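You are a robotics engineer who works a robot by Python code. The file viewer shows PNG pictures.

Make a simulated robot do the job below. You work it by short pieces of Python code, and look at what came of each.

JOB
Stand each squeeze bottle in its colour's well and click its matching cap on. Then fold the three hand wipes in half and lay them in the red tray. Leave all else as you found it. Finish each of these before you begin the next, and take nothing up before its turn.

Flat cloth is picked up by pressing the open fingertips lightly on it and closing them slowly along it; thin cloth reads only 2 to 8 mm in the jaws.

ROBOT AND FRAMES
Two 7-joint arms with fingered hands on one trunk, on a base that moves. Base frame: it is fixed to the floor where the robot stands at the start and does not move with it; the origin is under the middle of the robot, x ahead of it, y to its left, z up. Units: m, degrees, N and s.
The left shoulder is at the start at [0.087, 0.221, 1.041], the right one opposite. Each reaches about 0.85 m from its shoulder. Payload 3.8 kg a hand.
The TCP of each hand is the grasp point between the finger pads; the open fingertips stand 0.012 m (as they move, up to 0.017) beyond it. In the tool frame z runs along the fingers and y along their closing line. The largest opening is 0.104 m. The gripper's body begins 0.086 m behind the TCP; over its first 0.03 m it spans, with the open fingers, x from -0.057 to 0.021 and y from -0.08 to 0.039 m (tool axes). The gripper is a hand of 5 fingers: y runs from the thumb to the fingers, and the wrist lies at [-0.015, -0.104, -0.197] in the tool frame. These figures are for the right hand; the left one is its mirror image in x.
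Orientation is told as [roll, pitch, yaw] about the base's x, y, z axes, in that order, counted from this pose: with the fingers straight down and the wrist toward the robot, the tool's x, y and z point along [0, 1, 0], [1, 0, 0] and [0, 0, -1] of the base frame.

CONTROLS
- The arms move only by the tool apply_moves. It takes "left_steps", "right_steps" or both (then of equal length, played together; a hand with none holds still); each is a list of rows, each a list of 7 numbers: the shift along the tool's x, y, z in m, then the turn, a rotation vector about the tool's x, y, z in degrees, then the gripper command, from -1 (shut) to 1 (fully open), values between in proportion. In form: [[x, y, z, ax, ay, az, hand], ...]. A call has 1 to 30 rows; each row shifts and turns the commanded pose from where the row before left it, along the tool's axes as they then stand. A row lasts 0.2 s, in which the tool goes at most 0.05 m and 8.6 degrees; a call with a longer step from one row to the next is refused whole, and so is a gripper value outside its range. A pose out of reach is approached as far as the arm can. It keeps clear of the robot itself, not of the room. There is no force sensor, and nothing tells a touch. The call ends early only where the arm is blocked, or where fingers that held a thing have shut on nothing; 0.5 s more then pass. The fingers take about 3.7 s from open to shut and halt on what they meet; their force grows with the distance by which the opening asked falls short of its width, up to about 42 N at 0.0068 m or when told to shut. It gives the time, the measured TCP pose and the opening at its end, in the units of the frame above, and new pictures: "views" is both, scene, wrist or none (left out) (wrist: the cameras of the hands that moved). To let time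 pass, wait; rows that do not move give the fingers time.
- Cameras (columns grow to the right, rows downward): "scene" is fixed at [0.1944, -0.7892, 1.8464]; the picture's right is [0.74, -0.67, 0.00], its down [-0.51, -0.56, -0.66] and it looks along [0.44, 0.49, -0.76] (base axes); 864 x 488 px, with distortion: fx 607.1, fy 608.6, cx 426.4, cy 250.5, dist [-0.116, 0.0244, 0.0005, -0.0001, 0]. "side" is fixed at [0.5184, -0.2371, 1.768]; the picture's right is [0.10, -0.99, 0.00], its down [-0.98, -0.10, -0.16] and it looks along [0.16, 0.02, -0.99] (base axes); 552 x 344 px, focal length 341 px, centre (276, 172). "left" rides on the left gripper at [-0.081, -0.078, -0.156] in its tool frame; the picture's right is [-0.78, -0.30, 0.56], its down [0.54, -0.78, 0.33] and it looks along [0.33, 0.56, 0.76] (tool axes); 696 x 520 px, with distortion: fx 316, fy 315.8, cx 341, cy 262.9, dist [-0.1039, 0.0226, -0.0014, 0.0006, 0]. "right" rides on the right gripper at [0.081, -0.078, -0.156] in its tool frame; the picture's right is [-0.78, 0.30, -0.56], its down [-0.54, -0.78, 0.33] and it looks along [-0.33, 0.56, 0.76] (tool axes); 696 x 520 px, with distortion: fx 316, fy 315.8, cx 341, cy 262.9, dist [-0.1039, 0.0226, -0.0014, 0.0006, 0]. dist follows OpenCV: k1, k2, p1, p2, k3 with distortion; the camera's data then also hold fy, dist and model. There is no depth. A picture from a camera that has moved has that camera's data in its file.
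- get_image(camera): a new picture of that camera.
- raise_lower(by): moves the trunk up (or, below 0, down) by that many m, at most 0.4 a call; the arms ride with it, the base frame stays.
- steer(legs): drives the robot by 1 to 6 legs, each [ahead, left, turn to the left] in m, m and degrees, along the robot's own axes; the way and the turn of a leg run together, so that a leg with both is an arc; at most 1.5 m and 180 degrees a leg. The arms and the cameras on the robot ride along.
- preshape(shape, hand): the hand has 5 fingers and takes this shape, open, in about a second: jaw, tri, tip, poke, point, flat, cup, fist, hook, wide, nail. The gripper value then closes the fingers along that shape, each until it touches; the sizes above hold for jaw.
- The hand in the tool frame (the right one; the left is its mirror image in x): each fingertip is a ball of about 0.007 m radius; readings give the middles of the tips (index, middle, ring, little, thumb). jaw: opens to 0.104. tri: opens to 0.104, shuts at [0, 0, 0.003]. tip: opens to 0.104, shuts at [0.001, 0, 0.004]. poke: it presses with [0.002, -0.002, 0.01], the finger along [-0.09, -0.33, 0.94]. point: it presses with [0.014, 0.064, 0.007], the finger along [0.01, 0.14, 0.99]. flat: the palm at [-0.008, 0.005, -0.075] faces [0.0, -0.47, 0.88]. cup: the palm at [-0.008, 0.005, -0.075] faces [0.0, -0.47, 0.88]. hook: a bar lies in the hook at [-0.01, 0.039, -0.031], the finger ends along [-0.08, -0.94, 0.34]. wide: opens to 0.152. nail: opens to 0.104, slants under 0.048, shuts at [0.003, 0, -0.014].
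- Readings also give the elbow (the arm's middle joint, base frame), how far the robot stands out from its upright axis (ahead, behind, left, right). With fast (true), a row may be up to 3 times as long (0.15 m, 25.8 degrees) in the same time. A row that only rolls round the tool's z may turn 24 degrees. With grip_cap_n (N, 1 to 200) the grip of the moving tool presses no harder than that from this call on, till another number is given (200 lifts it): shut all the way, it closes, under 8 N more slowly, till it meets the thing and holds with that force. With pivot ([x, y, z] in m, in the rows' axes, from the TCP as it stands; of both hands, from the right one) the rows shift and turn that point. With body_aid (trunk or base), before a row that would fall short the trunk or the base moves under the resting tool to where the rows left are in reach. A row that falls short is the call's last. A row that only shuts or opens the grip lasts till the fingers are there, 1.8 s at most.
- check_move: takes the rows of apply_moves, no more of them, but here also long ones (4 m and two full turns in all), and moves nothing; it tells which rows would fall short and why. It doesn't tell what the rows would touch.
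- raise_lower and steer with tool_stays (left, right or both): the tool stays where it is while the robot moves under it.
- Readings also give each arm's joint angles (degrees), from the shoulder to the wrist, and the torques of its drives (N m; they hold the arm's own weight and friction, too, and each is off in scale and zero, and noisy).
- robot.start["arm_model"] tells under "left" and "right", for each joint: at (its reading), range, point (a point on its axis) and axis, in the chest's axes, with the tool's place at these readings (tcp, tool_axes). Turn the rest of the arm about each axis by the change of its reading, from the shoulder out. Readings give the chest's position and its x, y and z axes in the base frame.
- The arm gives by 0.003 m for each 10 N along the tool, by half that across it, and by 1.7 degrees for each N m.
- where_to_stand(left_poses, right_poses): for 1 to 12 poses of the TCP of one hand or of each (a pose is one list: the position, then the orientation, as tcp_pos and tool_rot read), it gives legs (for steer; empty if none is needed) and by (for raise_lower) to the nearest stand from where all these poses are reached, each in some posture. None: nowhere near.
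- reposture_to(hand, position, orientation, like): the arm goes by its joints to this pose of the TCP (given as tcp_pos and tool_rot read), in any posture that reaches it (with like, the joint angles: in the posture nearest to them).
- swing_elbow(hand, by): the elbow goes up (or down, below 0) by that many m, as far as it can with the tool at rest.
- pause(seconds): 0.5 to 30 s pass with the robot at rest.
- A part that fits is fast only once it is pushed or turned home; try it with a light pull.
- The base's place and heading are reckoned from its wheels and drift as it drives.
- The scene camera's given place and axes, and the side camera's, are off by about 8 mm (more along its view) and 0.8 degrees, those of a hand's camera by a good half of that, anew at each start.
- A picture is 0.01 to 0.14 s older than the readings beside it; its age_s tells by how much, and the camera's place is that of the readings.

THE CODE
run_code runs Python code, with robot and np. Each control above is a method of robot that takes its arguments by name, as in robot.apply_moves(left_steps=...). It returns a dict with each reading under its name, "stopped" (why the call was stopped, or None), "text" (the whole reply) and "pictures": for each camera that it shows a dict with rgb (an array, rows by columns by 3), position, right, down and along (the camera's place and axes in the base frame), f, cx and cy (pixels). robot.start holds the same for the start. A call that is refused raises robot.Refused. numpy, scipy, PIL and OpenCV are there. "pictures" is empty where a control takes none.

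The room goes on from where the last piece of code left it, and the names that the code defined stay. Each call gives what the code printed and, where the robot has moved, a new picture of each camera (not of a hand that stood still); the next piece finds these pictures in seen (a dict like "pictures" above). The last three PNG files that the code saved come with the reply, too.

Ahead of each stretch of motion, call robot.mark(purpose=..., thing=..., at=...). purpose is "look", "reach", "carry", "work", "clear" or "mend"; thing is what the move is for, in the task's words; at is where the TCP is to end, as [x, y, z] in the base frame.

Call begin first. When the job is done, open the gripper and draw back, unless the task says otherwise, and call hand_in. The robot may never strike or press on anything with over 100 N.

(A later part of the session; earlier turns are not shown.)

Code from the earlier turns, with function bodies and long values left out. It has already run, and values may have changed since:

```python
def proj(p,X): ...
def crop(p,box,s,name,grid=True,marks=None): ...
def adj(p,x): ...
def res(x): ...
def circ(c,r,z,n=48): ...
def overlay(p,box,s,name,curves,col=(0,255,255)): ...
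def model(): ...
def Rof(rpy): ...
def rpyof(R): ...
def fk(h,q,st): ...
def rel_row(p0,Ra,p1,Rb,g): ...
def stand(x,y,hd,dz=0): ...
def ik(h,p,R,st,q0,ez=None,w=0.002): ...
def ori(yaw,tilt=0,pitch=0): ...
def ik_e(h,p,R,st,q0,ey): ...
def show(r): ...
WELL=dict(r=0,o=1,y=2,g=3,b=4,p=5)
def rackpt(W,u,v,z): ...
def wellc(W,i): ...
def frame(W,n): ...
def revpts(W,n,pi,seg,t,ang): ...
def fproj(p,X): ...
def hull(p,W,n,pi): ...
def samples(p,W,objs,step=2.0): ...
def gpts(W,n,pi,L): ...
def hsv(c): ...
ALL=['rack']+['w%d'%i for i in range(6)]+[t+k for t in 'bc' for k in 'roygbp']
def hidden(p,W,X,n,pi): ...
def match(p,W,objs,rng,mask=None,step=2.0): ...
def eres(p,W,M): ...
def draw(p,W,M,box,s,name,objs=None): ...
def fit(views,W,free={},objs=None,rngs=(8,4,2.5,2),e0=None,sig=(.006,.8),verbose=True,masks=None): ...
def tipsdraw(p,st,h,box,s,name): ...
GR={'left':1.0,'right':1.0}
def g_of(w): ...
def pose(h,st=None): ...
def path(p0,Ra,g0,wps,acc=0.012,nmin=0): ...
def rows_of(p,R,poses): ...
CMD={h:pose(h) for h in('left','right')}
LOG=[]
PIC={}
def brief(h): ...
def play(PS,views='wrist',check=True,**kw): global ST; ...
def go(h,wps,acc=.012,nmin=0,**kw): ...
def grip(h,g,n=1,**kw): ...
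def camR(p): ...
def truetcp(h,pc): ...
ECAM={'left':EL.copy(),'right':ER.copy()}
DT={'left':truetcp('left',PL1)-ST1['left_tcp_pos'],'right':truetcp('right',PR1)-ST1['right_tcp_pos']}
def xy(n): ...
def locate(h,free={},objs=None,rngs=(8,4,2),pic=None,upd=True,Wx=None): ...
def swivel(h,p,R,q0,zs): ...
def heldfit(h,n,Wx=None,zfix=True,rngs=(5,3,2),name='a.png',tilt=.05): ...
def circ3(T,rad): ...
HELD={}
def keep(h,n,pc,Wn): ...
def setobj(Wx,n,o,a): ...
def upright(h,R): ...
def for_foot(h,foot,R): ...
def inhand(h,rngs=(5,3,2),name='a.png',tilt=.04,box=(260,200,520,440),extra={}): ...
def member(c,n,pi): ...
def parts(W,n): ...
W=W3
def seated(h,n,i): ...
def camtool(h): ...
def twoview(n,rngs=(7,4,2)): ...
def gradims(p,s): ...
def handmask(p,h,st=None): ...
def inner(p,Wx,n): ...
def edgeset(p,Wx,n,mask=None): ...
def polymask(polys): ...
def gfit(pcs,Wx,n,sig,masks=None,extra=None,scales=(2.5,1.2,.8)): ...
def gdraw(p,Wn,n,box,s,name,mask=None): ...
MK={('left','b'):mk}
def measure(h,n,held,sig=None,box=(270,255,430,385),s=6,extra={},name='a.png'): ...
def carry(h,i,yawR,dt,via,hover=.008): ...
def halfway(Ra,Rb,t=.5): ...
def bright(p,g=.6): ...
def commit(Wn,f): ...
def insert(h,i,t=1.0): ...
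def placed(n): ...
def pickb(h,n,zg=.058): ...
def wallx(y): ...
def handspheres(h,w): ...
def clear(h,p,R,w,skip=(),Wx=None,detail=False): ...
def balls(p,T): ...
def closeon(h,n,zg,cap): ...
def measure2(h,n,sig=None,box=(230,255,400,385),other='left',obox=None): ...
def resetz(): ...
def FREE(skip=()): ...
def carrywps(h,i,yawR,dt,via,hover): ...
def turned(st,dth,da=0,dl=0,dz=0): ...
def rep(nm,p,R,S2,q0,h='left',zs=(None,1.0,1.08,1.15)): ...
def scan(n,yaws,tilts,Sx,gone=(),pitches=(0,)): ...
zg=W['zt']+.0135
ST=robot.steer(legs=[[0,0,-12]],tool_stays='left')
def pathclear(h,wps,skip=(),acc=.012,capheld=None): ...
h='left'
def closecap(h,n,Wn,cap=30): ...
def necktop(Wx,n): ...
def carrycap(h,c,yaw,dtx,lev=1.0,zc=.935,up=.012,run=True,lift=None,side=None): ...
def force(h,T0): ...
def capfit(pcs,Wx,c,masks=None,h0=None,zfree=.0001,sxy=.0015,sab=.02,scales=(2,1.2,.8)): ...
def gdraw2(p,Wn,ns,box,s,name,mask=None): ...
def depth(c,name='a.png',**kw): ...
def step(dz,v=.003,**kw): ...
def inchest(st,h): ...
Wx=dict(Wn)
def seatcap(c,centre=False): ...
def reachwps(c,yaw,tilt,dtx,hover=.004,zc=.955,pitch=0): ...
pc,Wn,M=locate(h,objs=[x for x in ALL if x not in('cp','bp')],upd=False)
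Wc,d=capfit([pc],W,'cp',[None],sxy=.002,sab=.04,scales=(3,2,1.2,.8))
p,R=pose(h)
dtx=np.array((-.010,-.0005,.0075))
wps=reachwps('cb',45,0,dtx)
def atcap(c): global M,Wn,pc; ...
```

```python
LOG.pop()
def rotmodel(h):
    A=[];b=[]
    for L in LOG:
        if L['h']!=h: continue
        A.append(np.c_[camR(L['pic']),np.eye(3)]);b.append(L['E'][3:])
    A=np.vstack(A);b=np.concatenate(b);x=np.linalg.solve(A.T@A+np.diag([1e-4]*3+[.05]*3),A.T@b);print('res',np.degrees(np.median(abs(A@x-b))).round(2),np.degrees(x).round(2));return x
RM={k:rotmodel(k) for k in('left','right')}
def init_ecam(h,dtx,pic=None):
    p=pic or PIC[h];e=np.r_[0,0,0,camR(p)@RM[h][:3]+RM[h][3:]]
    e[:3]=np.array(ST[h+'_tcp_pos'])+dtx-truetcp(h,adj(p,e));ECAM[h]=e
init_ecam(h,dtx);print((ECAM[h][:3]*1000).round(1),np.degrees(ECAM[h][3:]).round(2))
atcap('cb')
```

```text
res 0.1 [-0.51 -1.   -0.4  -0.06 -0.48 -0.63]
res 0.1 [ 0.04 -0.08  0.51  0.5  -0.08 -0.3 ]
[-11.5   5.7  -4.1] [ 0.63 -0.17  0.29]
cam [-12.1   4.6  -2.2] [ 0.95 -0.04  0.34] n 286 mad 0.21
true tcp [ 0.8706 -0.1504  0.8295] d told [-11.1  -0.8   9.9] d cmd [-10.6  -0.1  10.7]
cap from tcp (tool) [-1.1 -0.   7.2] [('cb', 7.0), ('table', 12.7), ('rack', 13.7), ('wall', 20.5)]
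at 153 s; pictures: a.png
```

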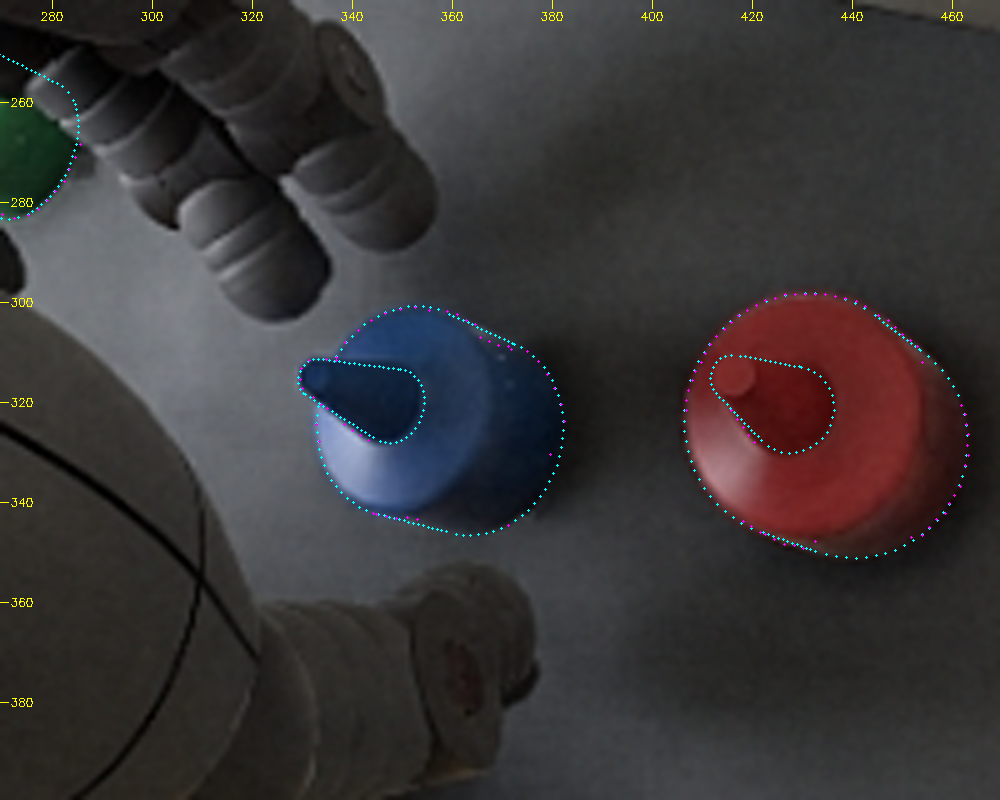

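```python
def closecap(h,n,Wn,cap=42,dz=0):
    R=CMD[h][1];tg=np.r_[Wn[n+'x'],Wn[n+'y'],zg+dz]-DT[h]+.0003*R[:,1]-.0003*R[:,0]
    tg[:2]-=(R[:2,2]*.003);mid=(CMD[h][0]*.35+tg*.65)
    play({h:[(mid,R,GR[h]),(tg,R,GR[h]),(tg,R,-1)]},check=False,grip_cap_n=cap)
    T=ST[h+'_fingertips'];print(T[0],T[1],T[4]);W[n+'x'],W[n+'y']=Wn[n+'x'],Wn[n+'y']
    return measure(h,n,False,sig=dict(x=.002,y=.002,z=.0004,a=.05,b=.05),box=(280,250,420,390),s=7,name='a.png')
pc,Wn,o,a=closecap(h,'cb',Wn);print(HELD[h]['ot'],HELD[h]['at'])
```

```text
left tcp [0.8822, -0.1502, 0.8117] [0.0, -0.1, 44.8] w 0.0155 elbow [0.6169, 0.0509, 1.0281] q [103.3, 14.8, -92.5, 59.7, 53.7, -97.0, 105.1] lag [-0.2  0.9 -0. ] chest [0.2245, -0.103, 1.053] t 155.6
[-0.0106, 0.0135, 0.004] [0.0113, 0.0159, 0.0029] [0.0002, -0.0133, 0.0014]
cam [-11.9   4.7  -2.1] [0.91 0.04 0.38] n 238 mad 0.22
true tcp [ 0.8709 -0.151   0.8218] d told [-11.3  -0.8  10.1] d cmd [-11.5   0.1  10. ]
cb foot [ 0.8716 -0.1489  0.8089] shift [ 0.2  2.4 -0. ] tilt [3.02 3.1 ] axis at tcp (tool) [1.1 3.  0.2]
[0.0011 0.002  0.0129] [ 0.001   0.0756 -0.9971]
at 156 s; pictures: scene, left, side, a.png
```

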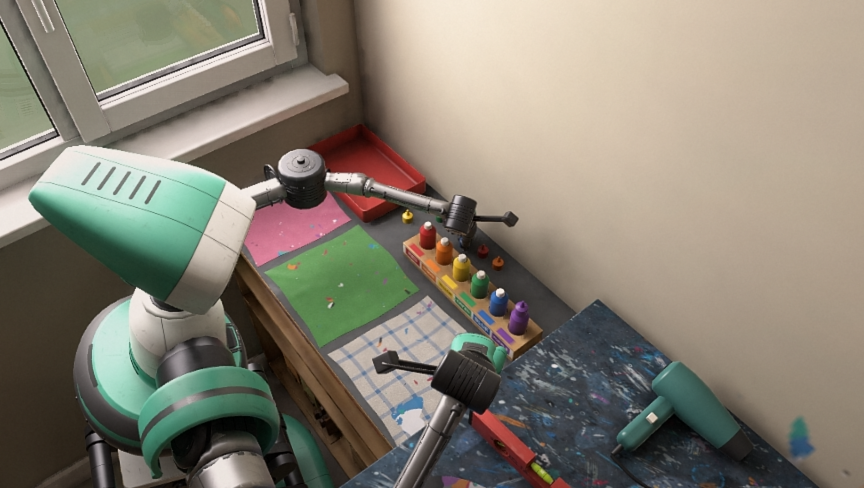

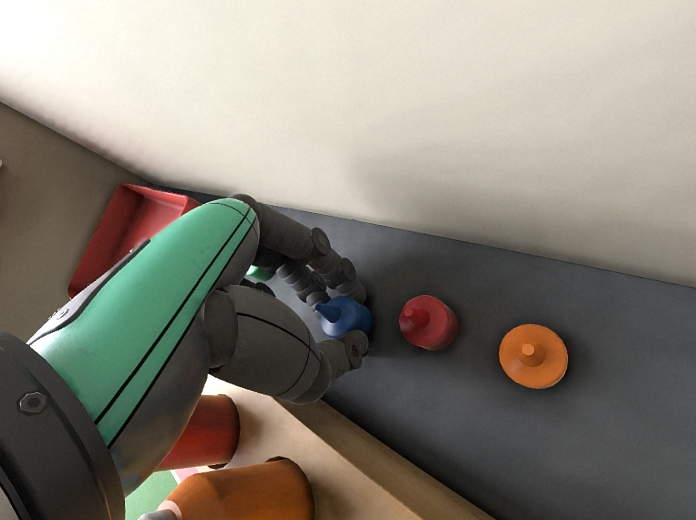

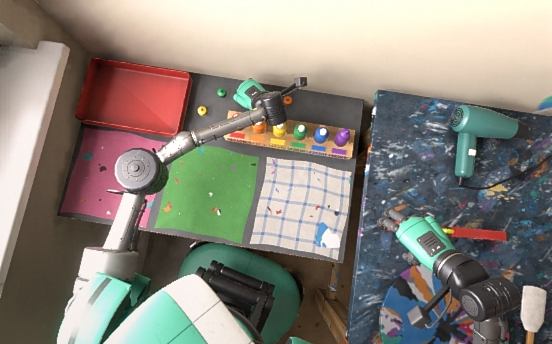

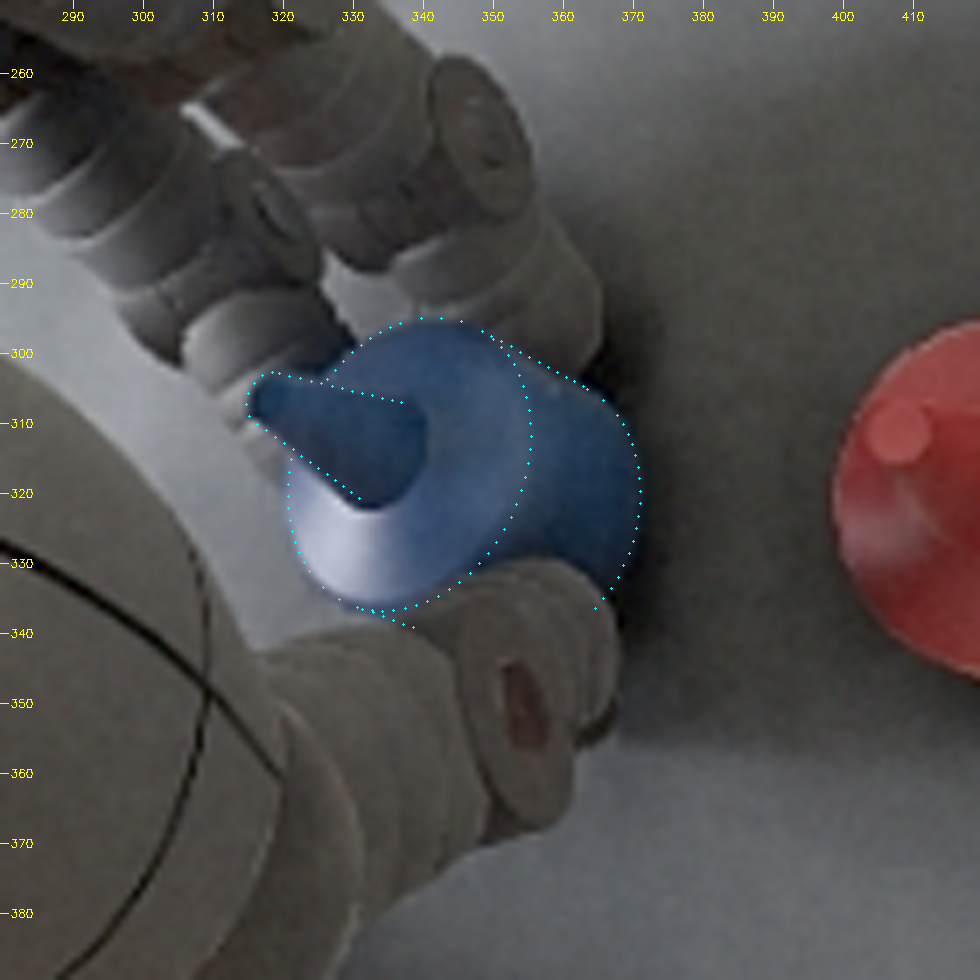

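```python
def hover(c):
    global pc,Wn,o,a
    init_ecam(h,DT[h])
    pc,Wn,o,a=measure(h,c,True,sig=dict(x=.002,y=.002,z=.0005,a=.06,b=.06),box=(280,250,460,400),s=6,extra=FREE())
    nt,ab=necktop(Wn,'b'+c[1]);print('neck',nt.round(4),np.degrees(ab[:2]).round(1),'cap-neck',((o-nt)*1000).round(1),'neck-well',((nt-wellc(Wn,WELL[c[1]]))*1000).round(1))
if carrycap(h,'cb',-4,(-.0095,0.003,.0078),lev=.9): hover('cb')
```

```text
14 rows; clear [('table', 12.2), ('rack', 18.4), ('bb', 18.4), ('bo', 21.6), ('cr', 21.6)]
[113.   4. -88.  71.  56. -87.  79.] 0.0 [ 0.602 -0.004  1.082] 0.541 [ 0.1 -3.9 -4. ]
Traceback (most recent call last):
  File "code101", line 6, in <module>
    if carrycap(h,'cb',-4,(-.0095,0.003,.0078),lev=.9): hover('cb')
       ~~~~~~~~^^^^^^^^^^^^^^^^^^^^^^^^^^^^^^^^^^^^^^^
  File "code87", line 12, in carrycap
    ok=go(h,wps)
  File "code18", line 61, in go
    def go(h,wps,acc=.012,nmin=0,**kw): return play({h:path(*CMD[h],GR[h],wps,acc,nmin)},**kw)
                                               ~~~~^^^^^^^^^^^^^^^^^^^^^^^^^^^^^^^^^^^^^^^^^^^
  File "code18", line 51, in play
    ST=robot.apply_moves(**a,**kw)
Refused: row 8 steps farther than a row can; nothing moved
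at 156 s; pictures: scene, side
```

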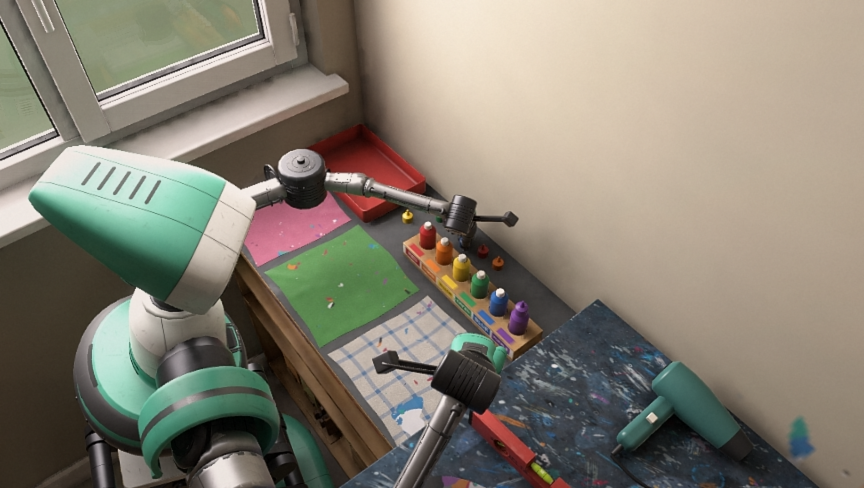

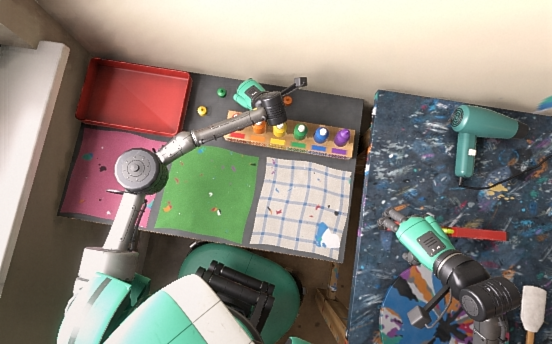

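```python
_path=path
def path(p0,Ra,g0,wps,acc=0.012,nmin=0):
    for k in range(8):
        P=_path(p0,Ra,g0,wps,acc,nmin);Rw=np.array(rows_of(p0,Ra,P))
        if np.linalg.norm(Rw[:,:3],axis=1).max()<.0495 and np.linalg.norm(Rw[:,3:6],axis=1).max()<8.5: return P
        nmin=len(P)+1
    return P
if carrycap(h,'cb',-4,(-.0095,0.003,.0078),lev=.9): hover('cb')
```

```text
15 rows; clear [('table', 11.4), ('rack', 18.1), ('bb', 18.4), ('bo', 20.9), ('cr', 21.5)]
[113.   4. -88.  71.  56. -87.  79.] 0.0 [ 0.602 -0.004  1.082] 0.541 [ 0.1 -3.9 -4. ]
left tcp [0.7825, -0.3473, 0.9267] [0.0, -3.8, -4.2] w 0.0104 elbow [0.5981, -0.0139, 1.0819] q [113.0, 1.7, -88.1, 67.5, 56.3, -86.6, 77.8] lag [0.3 1.2 0.5] chest [0.2238, -0.1027, 1.0544] t 159.1
cam [-6.5  4.9 -4.8] [ 0.62 -1.05  0.39] n 386 mad 0.18
true tcp [ 0.7719 -0.3455  0.9341] d told [-10.6   1.8   7.4] d cmd [-10.2   2.9   8. ]
cb foot [ 0.7827 -0.3442  0.9222] shift [7.8 0.4 0.7] tilt [ 3.08 -1.54] axis at tcp (tool) [ 1.8 11.2  1.4]
neck [ 0.7745 -0.3443  0.9092] [-0.2 -0.6] cap-neck [ 8.3  0.1 12.9] neck-well [-0.8 -0.8 60.6]
at 159 s; pictures: scene, left, side, a.png
```

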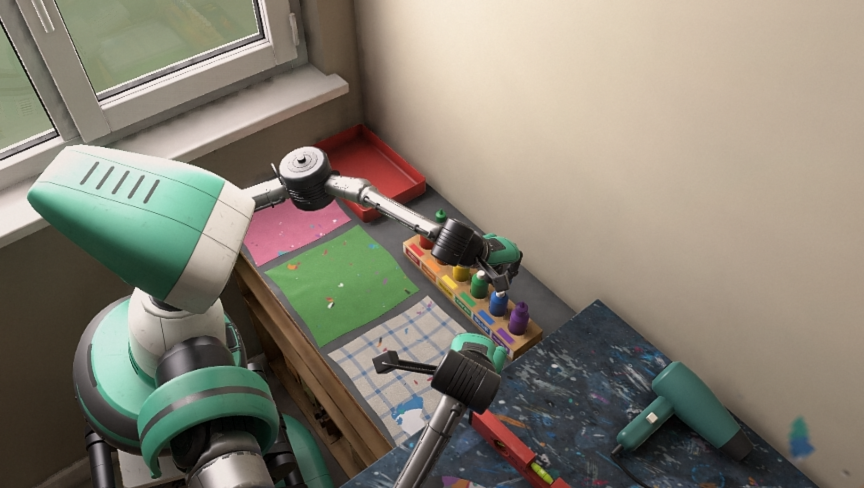

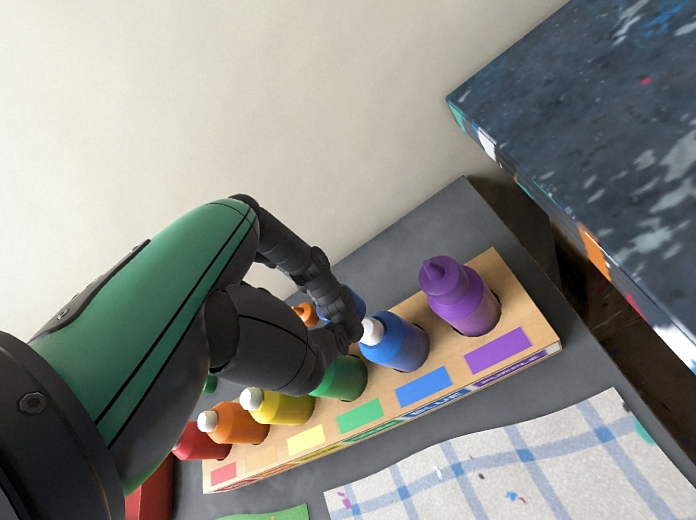

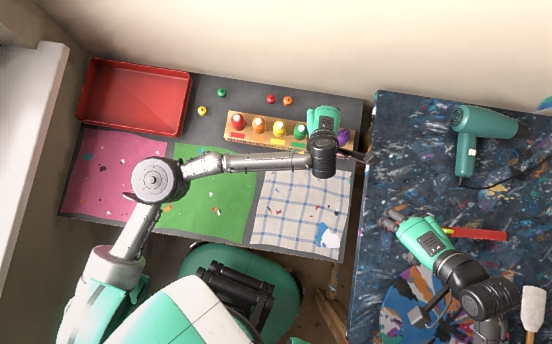

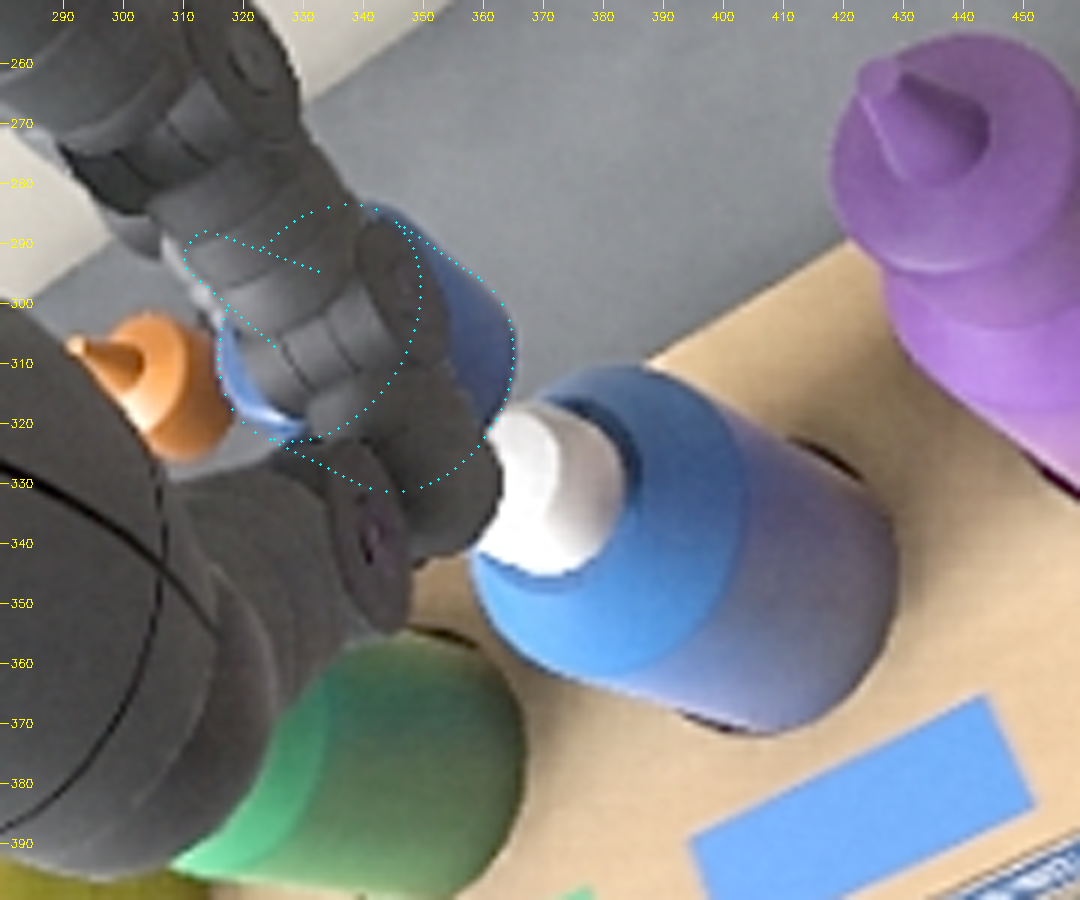

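```python
print(ST['left_fingertips'],ST['left_width'])
r=robot.get_image(camera='right');print(r['left_fingertips'] if 'left_fingertips' in r else r['text'][:300]);pr=r['pictures']['right']
crop(bright(pr),(310,120,430,240),8,'a.png')
ps=robot.get_image(camera='scene')['pictures']['scene'];crop(bright(ps),(460,240,550,330),10,'b.png')
p2=robot.get_image(camera='left')['pictures']['left'];crop(bright(p2),(270,240,400,370),8,'c.png');
```

```text
[[-0.0047, -0.0093, -0.0045], [0.0114, 0.0233, 0.0059], [0.025, -0.0044, -0.0661], [0.0369, -0.0047, -0.0708], [0.0044, -0.0039, -0.0006]] 0.0104
taken
at 159 s; pictures: a.png, b.png, c.png
```

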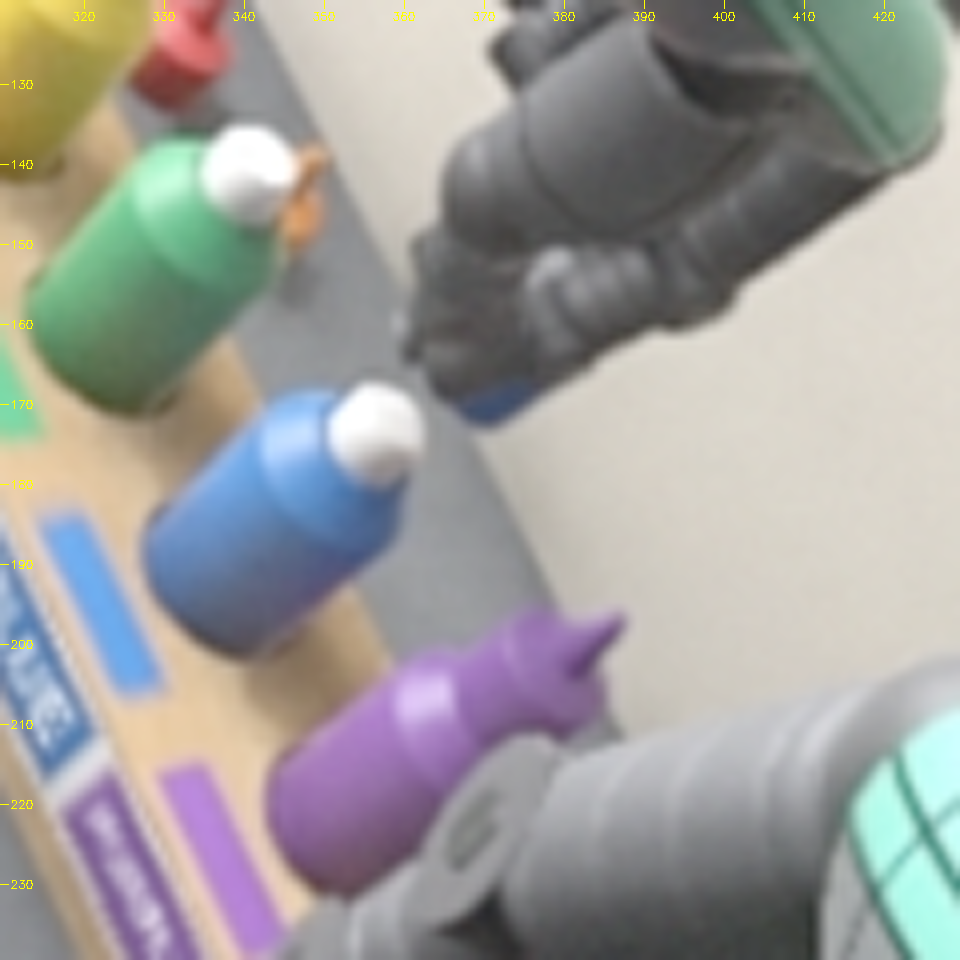

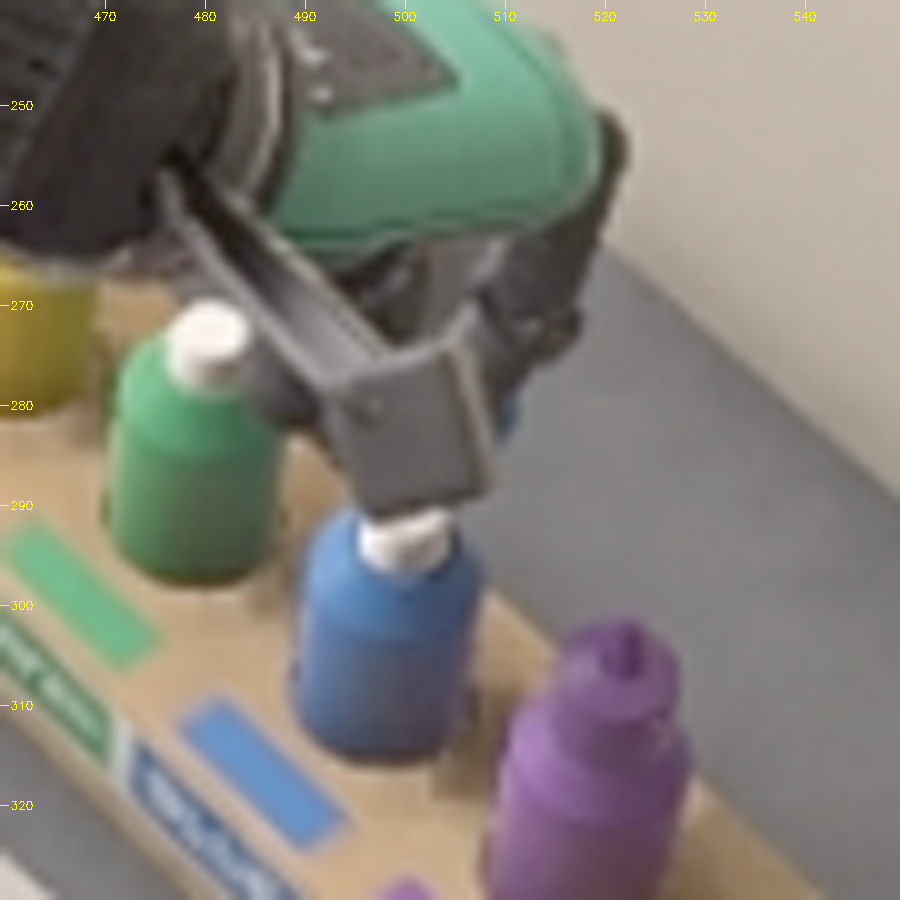

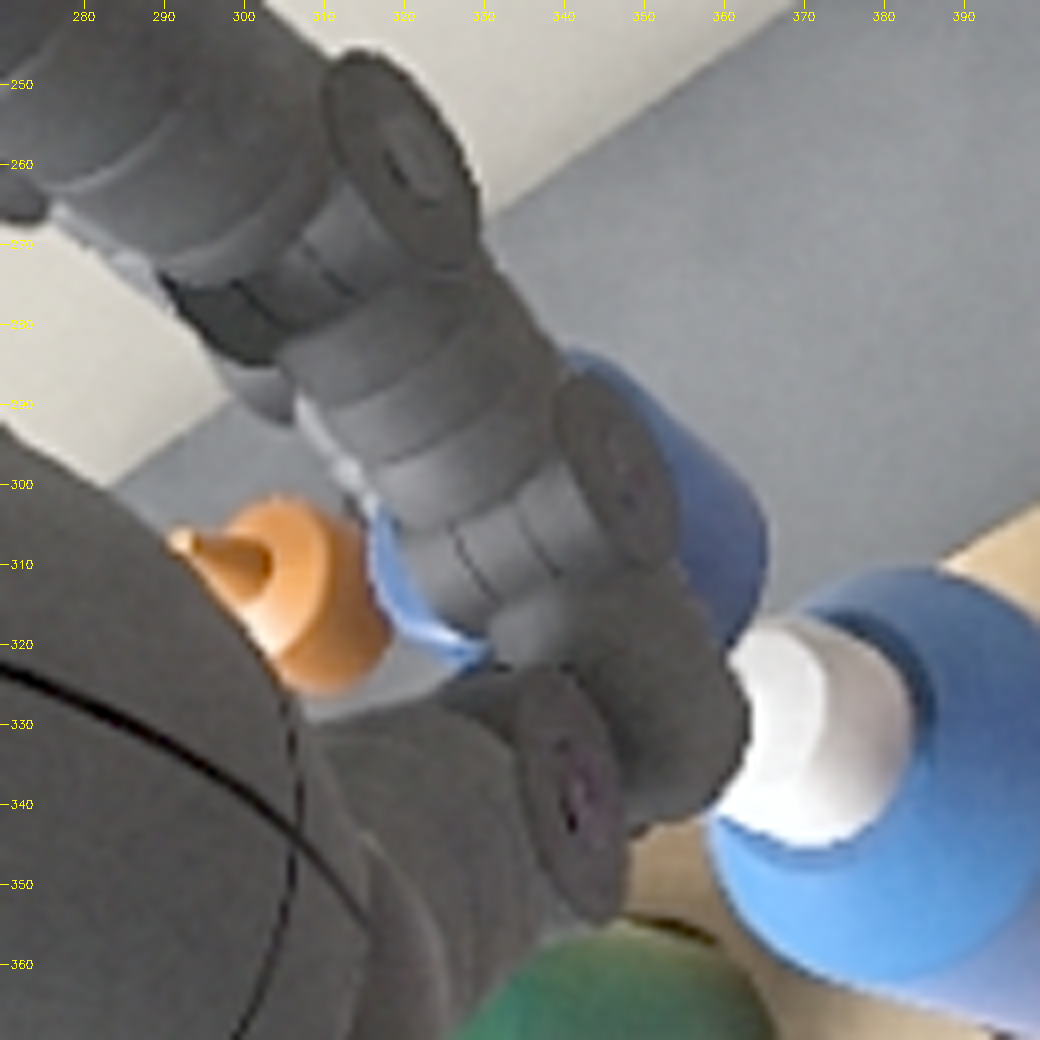

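```python
Wb=dict(Wn)
init_ecam('right',np.array([-.007,.003,-.002]),pic=pr)
ps_,_,E,_=fit([pr],Wb,objs=[x for x in ALL if x not in('cb',)],e0=[ECAM['right']],rngs=(8,4,2,2),sig=(.005,.5));prc=ps_[0];ECAM['right']=E[0];print('right true tcp-told',((truetcp('right',prc)-ST['right_tcp_pos'])*1000).round(1))
mL=~polymask([[(342,279),(350,280),(370,303),(368,322),(361,320),(355,308),(350,294)],[(312,303),(319,304),(324,317),(329,320),(328,326),(316,324)]])
mR=~polymask([[(367,170.5),(372,169),(377,167.5),(379,170),(372,176),(366,174)]])
for a0 in[(.05,-.03),(0.1,.1),(0,-.15),(.2,-.05),(-.1,0)]:
    Wx=dict(Wb);setobj(Wx,'cb',o,np.r_[a0,1]/np.linalg.norm(np.r_[a0,1]))
    W2_=gfit([pc,prc],Wx,'cb',dict(x=.003,y=.003,z=.003,a=.12,b=.12),[mL,mR],scales=(1.5,1,.7));o2,_,_,a2=frame(W2_,'cb');print(o2.round(4),np.degrees(a2[:2]).round(1),((o2-necktop(Wb,'bb')[0])*1000).round(1))
    if a0==(.05,-.03): Wk=W2_
gdraw(pc,Wk,'cb',(290,260,400,360),9,'a.png');gdraw(prc,Wk,'cb',(345,140,405,200),14,'b.png')
```

```text
cam [-4.9 -0.1 -0.8] [ 0.63 -0.25 -0.96] n 382 mad 0.19
right true tcp-told [-5.5  1.2 -1.7]
[ 0.7803 -0.3446  0.9249] [ 8.9 -7.1] [ 5.8 -0.3 15.6]
[ 0.7805 -0.3446  0.9242] [10.  -5.4] [ 6.1 -0.3 15. ]
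[ 0.7799 -0.3448  0.9252] [ 9.7 -7. ] [ 5.4 -0.5 16. ]
[ 0.78   -0.3448  0.9252] [ 9.7 -6.6] [ 5.5 -0.5 16. ]
[ 0.7805 -0.3448  0.925 ] [ 7.6 -7. ] [ 6.  -0.5 15.8]
at 159 s; pictures: a.png, b.png
```

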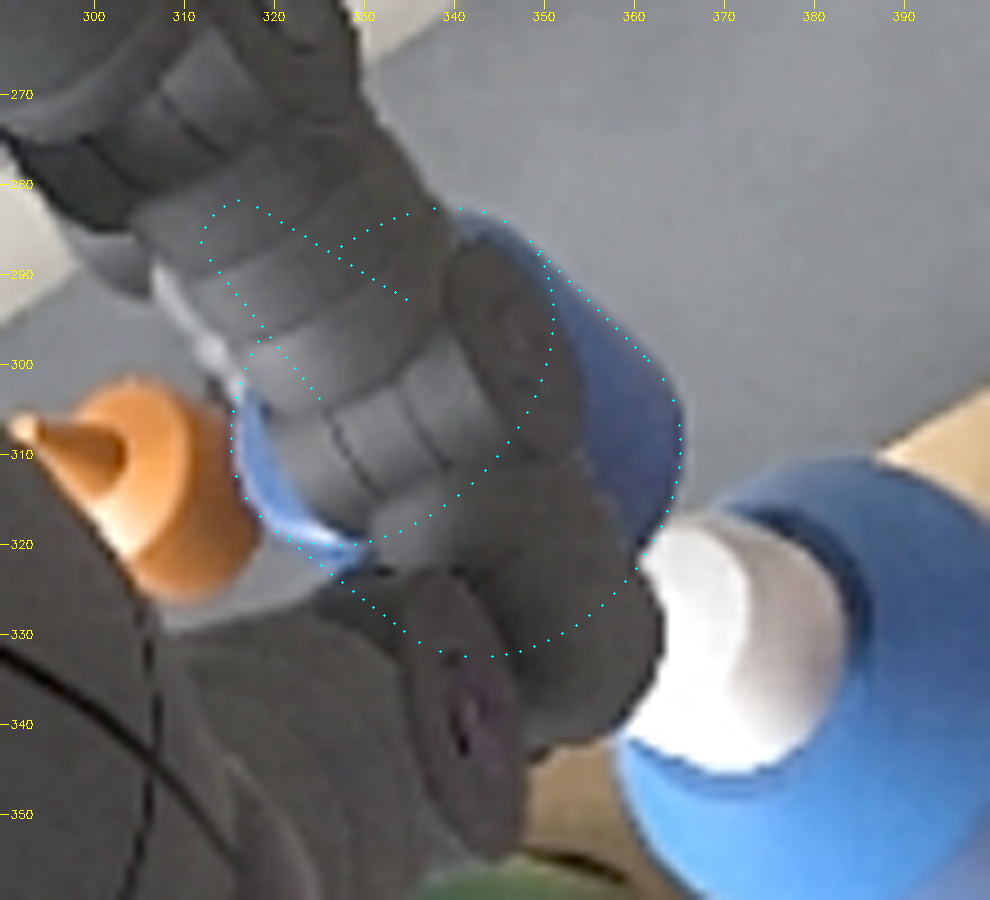

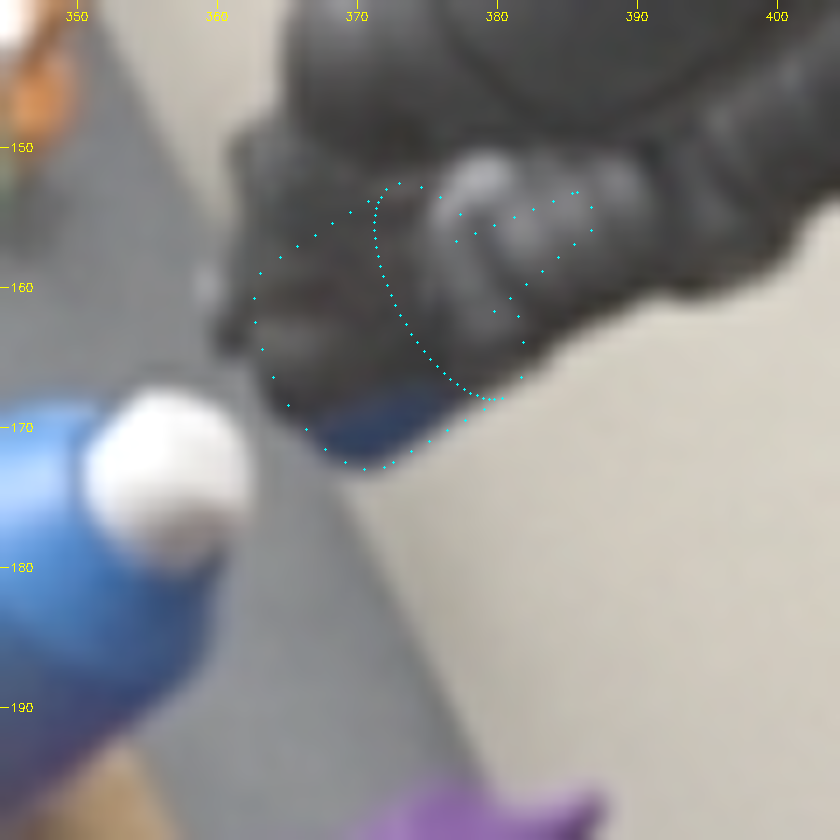

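```python
commit(Wb,FREE())
Wx=dict(Wb);av=np.array([np.tan(np.radians(8.5)),np.tan(np.radians(-6)),1]);setobj(Wx,'cb',np.array([.7804,-.3446,.9247]),av/np.linalg.norm(av));keep(h,'cb',pc,Wx)
R=upright(h,CMD[h][1]);nt,ab=necktop(W,'bb');tg=for_foot(h,nt+[0,0,.005],R);print(np.round(rpyof(R),1),tg,clear(h,for_foot(h,nt-[0,0,.008],R)+DT[h],R,.03,skip=['cb','bb'],detail=True))
robot.mark(purpose='mend',thing='blue cap',at=[float(v) for v in tg])
go(h,[(tg,R,None,.016,0)]);print(ST['left_fingertips'])
def twocap(c,mL,mR=None):
    global pc,Wn,prc
    init_ecam(h,DT[h]);pc,Wn,M=locate(h,objs=[x for x in ALL if x!=c],free=FREE());C=camR(pc);setobj(Wn,c,pc['position']+C@HELD[h]['o'],C@HELD[h]['a'])
    pr=robot.get_image(camera='right')['pictures']['right'];prc=fit([pr],Wn,objs=[x for x in ALL if x!=c],e0=[ECAM['right']],rngs=(4,2),sig=(.003,.4))[0][0]
    gdraw(pc,Wn,c,(290,260,420,370),8,'a.png');u=proj(prc,frame(Wn,c)[0]).astype(int);gdraw(prc,Wn,c,(u[0]-30,u[1]-30,u[0]+30,u[1]+30),14,'b.png')
    o,_,_,a=frame(Wn,c);print('cap-neck',((o-necktop(Wn,'b'+c[1])[0])*1000).round(1),np.degrees(a[:2]).round(1))
twocap('cb',mL)
```

```text
rack 0.7808 -0.2582 -3.7 bg top [-0.2  0.1 60.6] bp top [ 0.8 -0.1 60.6] bo top [-0.2  0.6 60.6] br top [ 0.7  2.2 60.6] bb top [-0.8 -0.8 60.6] by top [-0.6  0.6 59.9]
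[ -5.4 -12.7  -3.2] [ 0.7749 -0.3472  0.9144] [('cp', 29.2), ('bp', 30.4), ('bg', 32.7), ('rack', 45.2)]
left tcp [0.7754, -0.346, 0.9144] [-5.6, -12.5, -3.2] w 0.0104 elbow [0.6079, 0.015, 1.0711] q [111.2, 7.5, -90.9, 81.4, 46.3, -84.2, 90.6] lag [0.5 1.2 0. ] chest [0.2238, -0.1028, 1.0544] t 160.3
[[-0.0047, -0.0093, -0.0045], [0.0114, 0.0233, 0.0059], [0.025, -0.0044, -0.0661], [0.0369, -0.0047, -0.0708], [0.0033, -0.0051, -0.0005]]
cam [-5.7  4.5 -4. ] [ 0.38 -1.03  0.36] n 307 mad 0.15
true tcp [ 0.7644 -0.3445  0.9221] d told [-11.    1.5   7.7] d cmd [-10.5   2.8   7.8]
cam [-5.4  0.4 -0.8] [ 0.62 -0.28 -1.03] n 364 mad 0.21
cap-neck [0.5 0.  4.8] [0.  0.3]
at 160 s; pictures: scene, left, side, a.png, b.png
```

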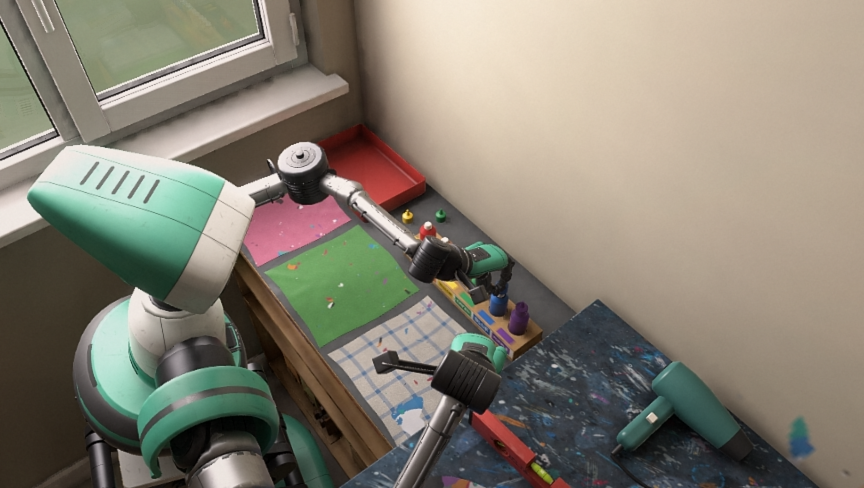

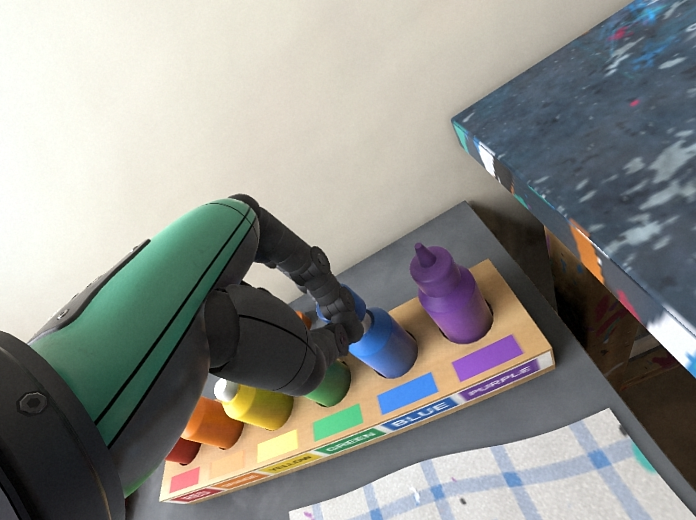

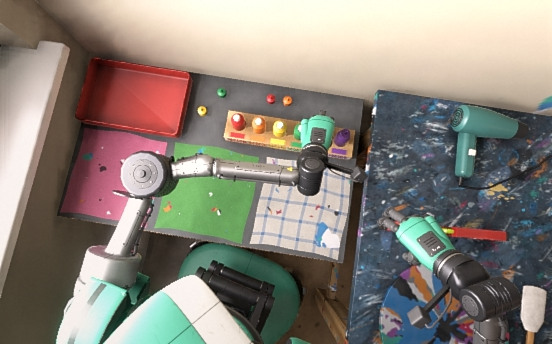

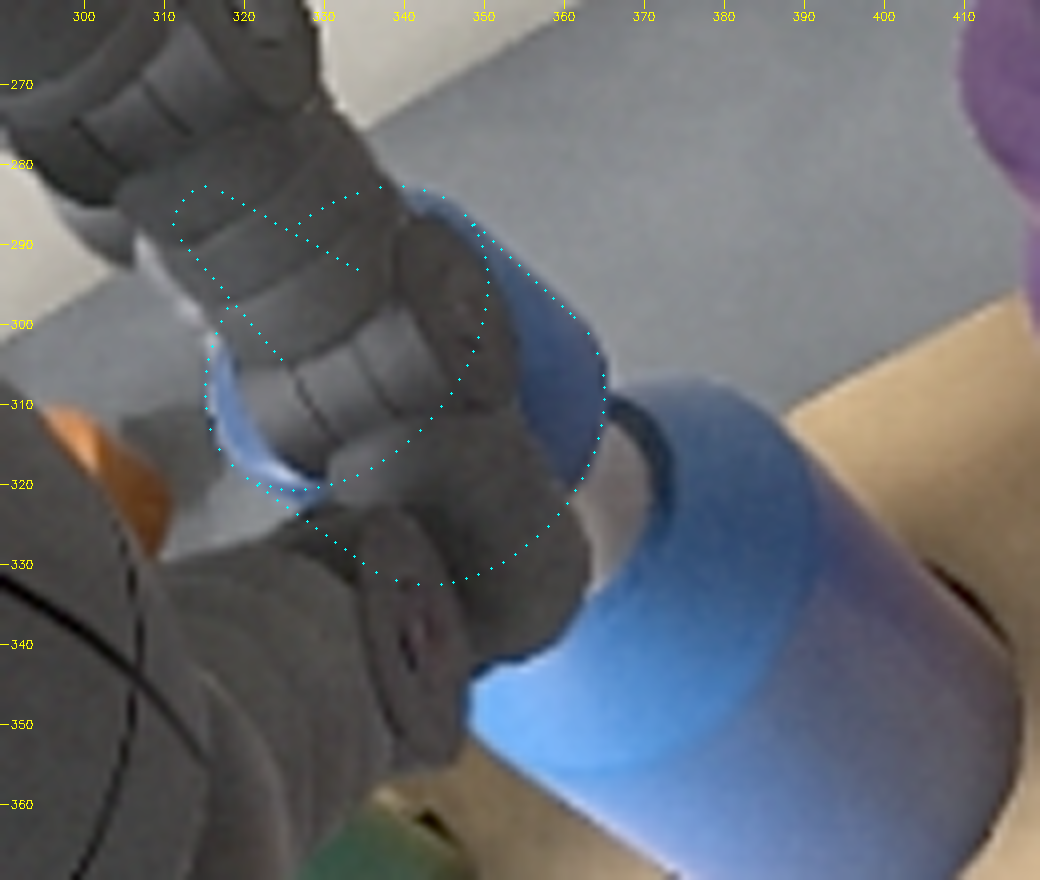

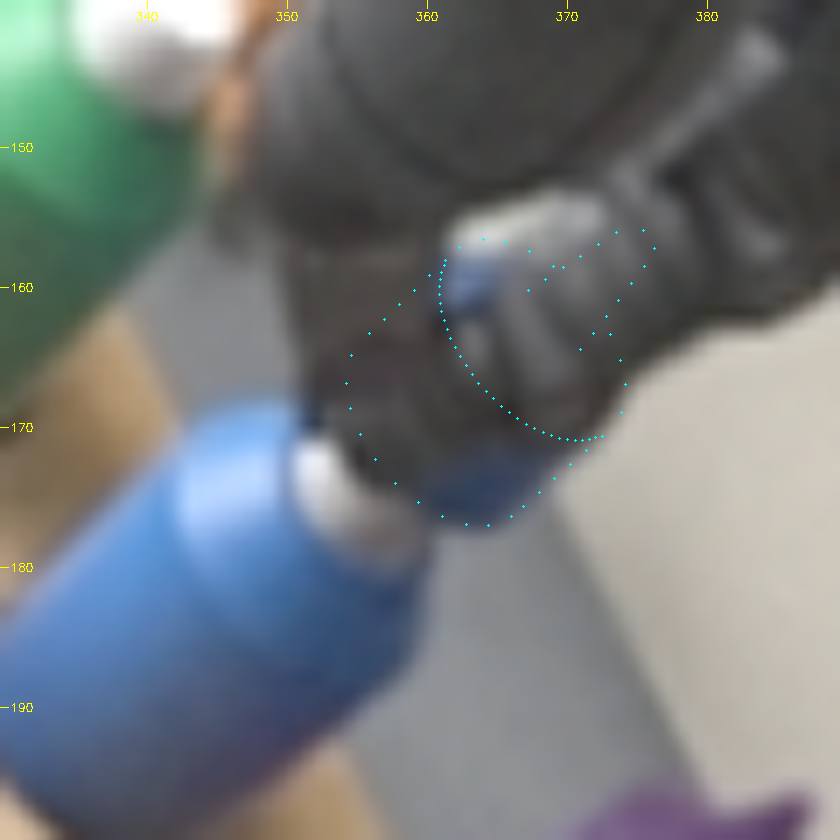

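```python
T0=np.array(ST['left_joint torques']);l0=pose(h)[0]-CMD[h][0]
go(h,[(CMD[h][0]+[-.0005,0,-.0145],None,None,.004,0)])
print('extra lag',((pose(h)[0]-CMD[h][0]-l0)*1000).round(1),'F',round(force(h,T0),1),ST['left_fingertips'])
twocap('cb',mL)
```

```text
left tcp [0.7746, -0.3465, 0.9033] [-5.6, -12.7, -3.2] w 0.0104 elbow [0.6089, 0.0139, 1.0701] q [111.6, 7.5, -92.7, 81.9, 46.5, -83.2, 92.2] lag [0.2 0.7 3.4] chest [0.2243, -0.1028, 1.0526] t 161.6
extra lag [-0.3 -0.5  3.4] F -4.5 [[-0.0052, -0.0096, -0.0049], [0.0114, 0.0233, 0.0059], [0.025, -0.0044, -0.0661], [0.0369, -0.0047, -0.0708], [0.006, -0.0032, -0.0005]]
cam [-5.5  4.6 -3.5] [ 0.36 -0.92  0.35] n 296 mad 0.14
true tcp [ 0.7635 -0.3447  0.9115] d told [-11.1   1.8   8.2] d cmd [-10.9   2.5  11.6]
cam [-5.4  0.8 -0.4] [ 0.57 -0.27 -1.03] n 308 mad 0.16
cap-neck [-1.9  0.  -5.9] [-0.1  0.4]
at 162 s; pictures: scene, left, side, a.png, b.png
```

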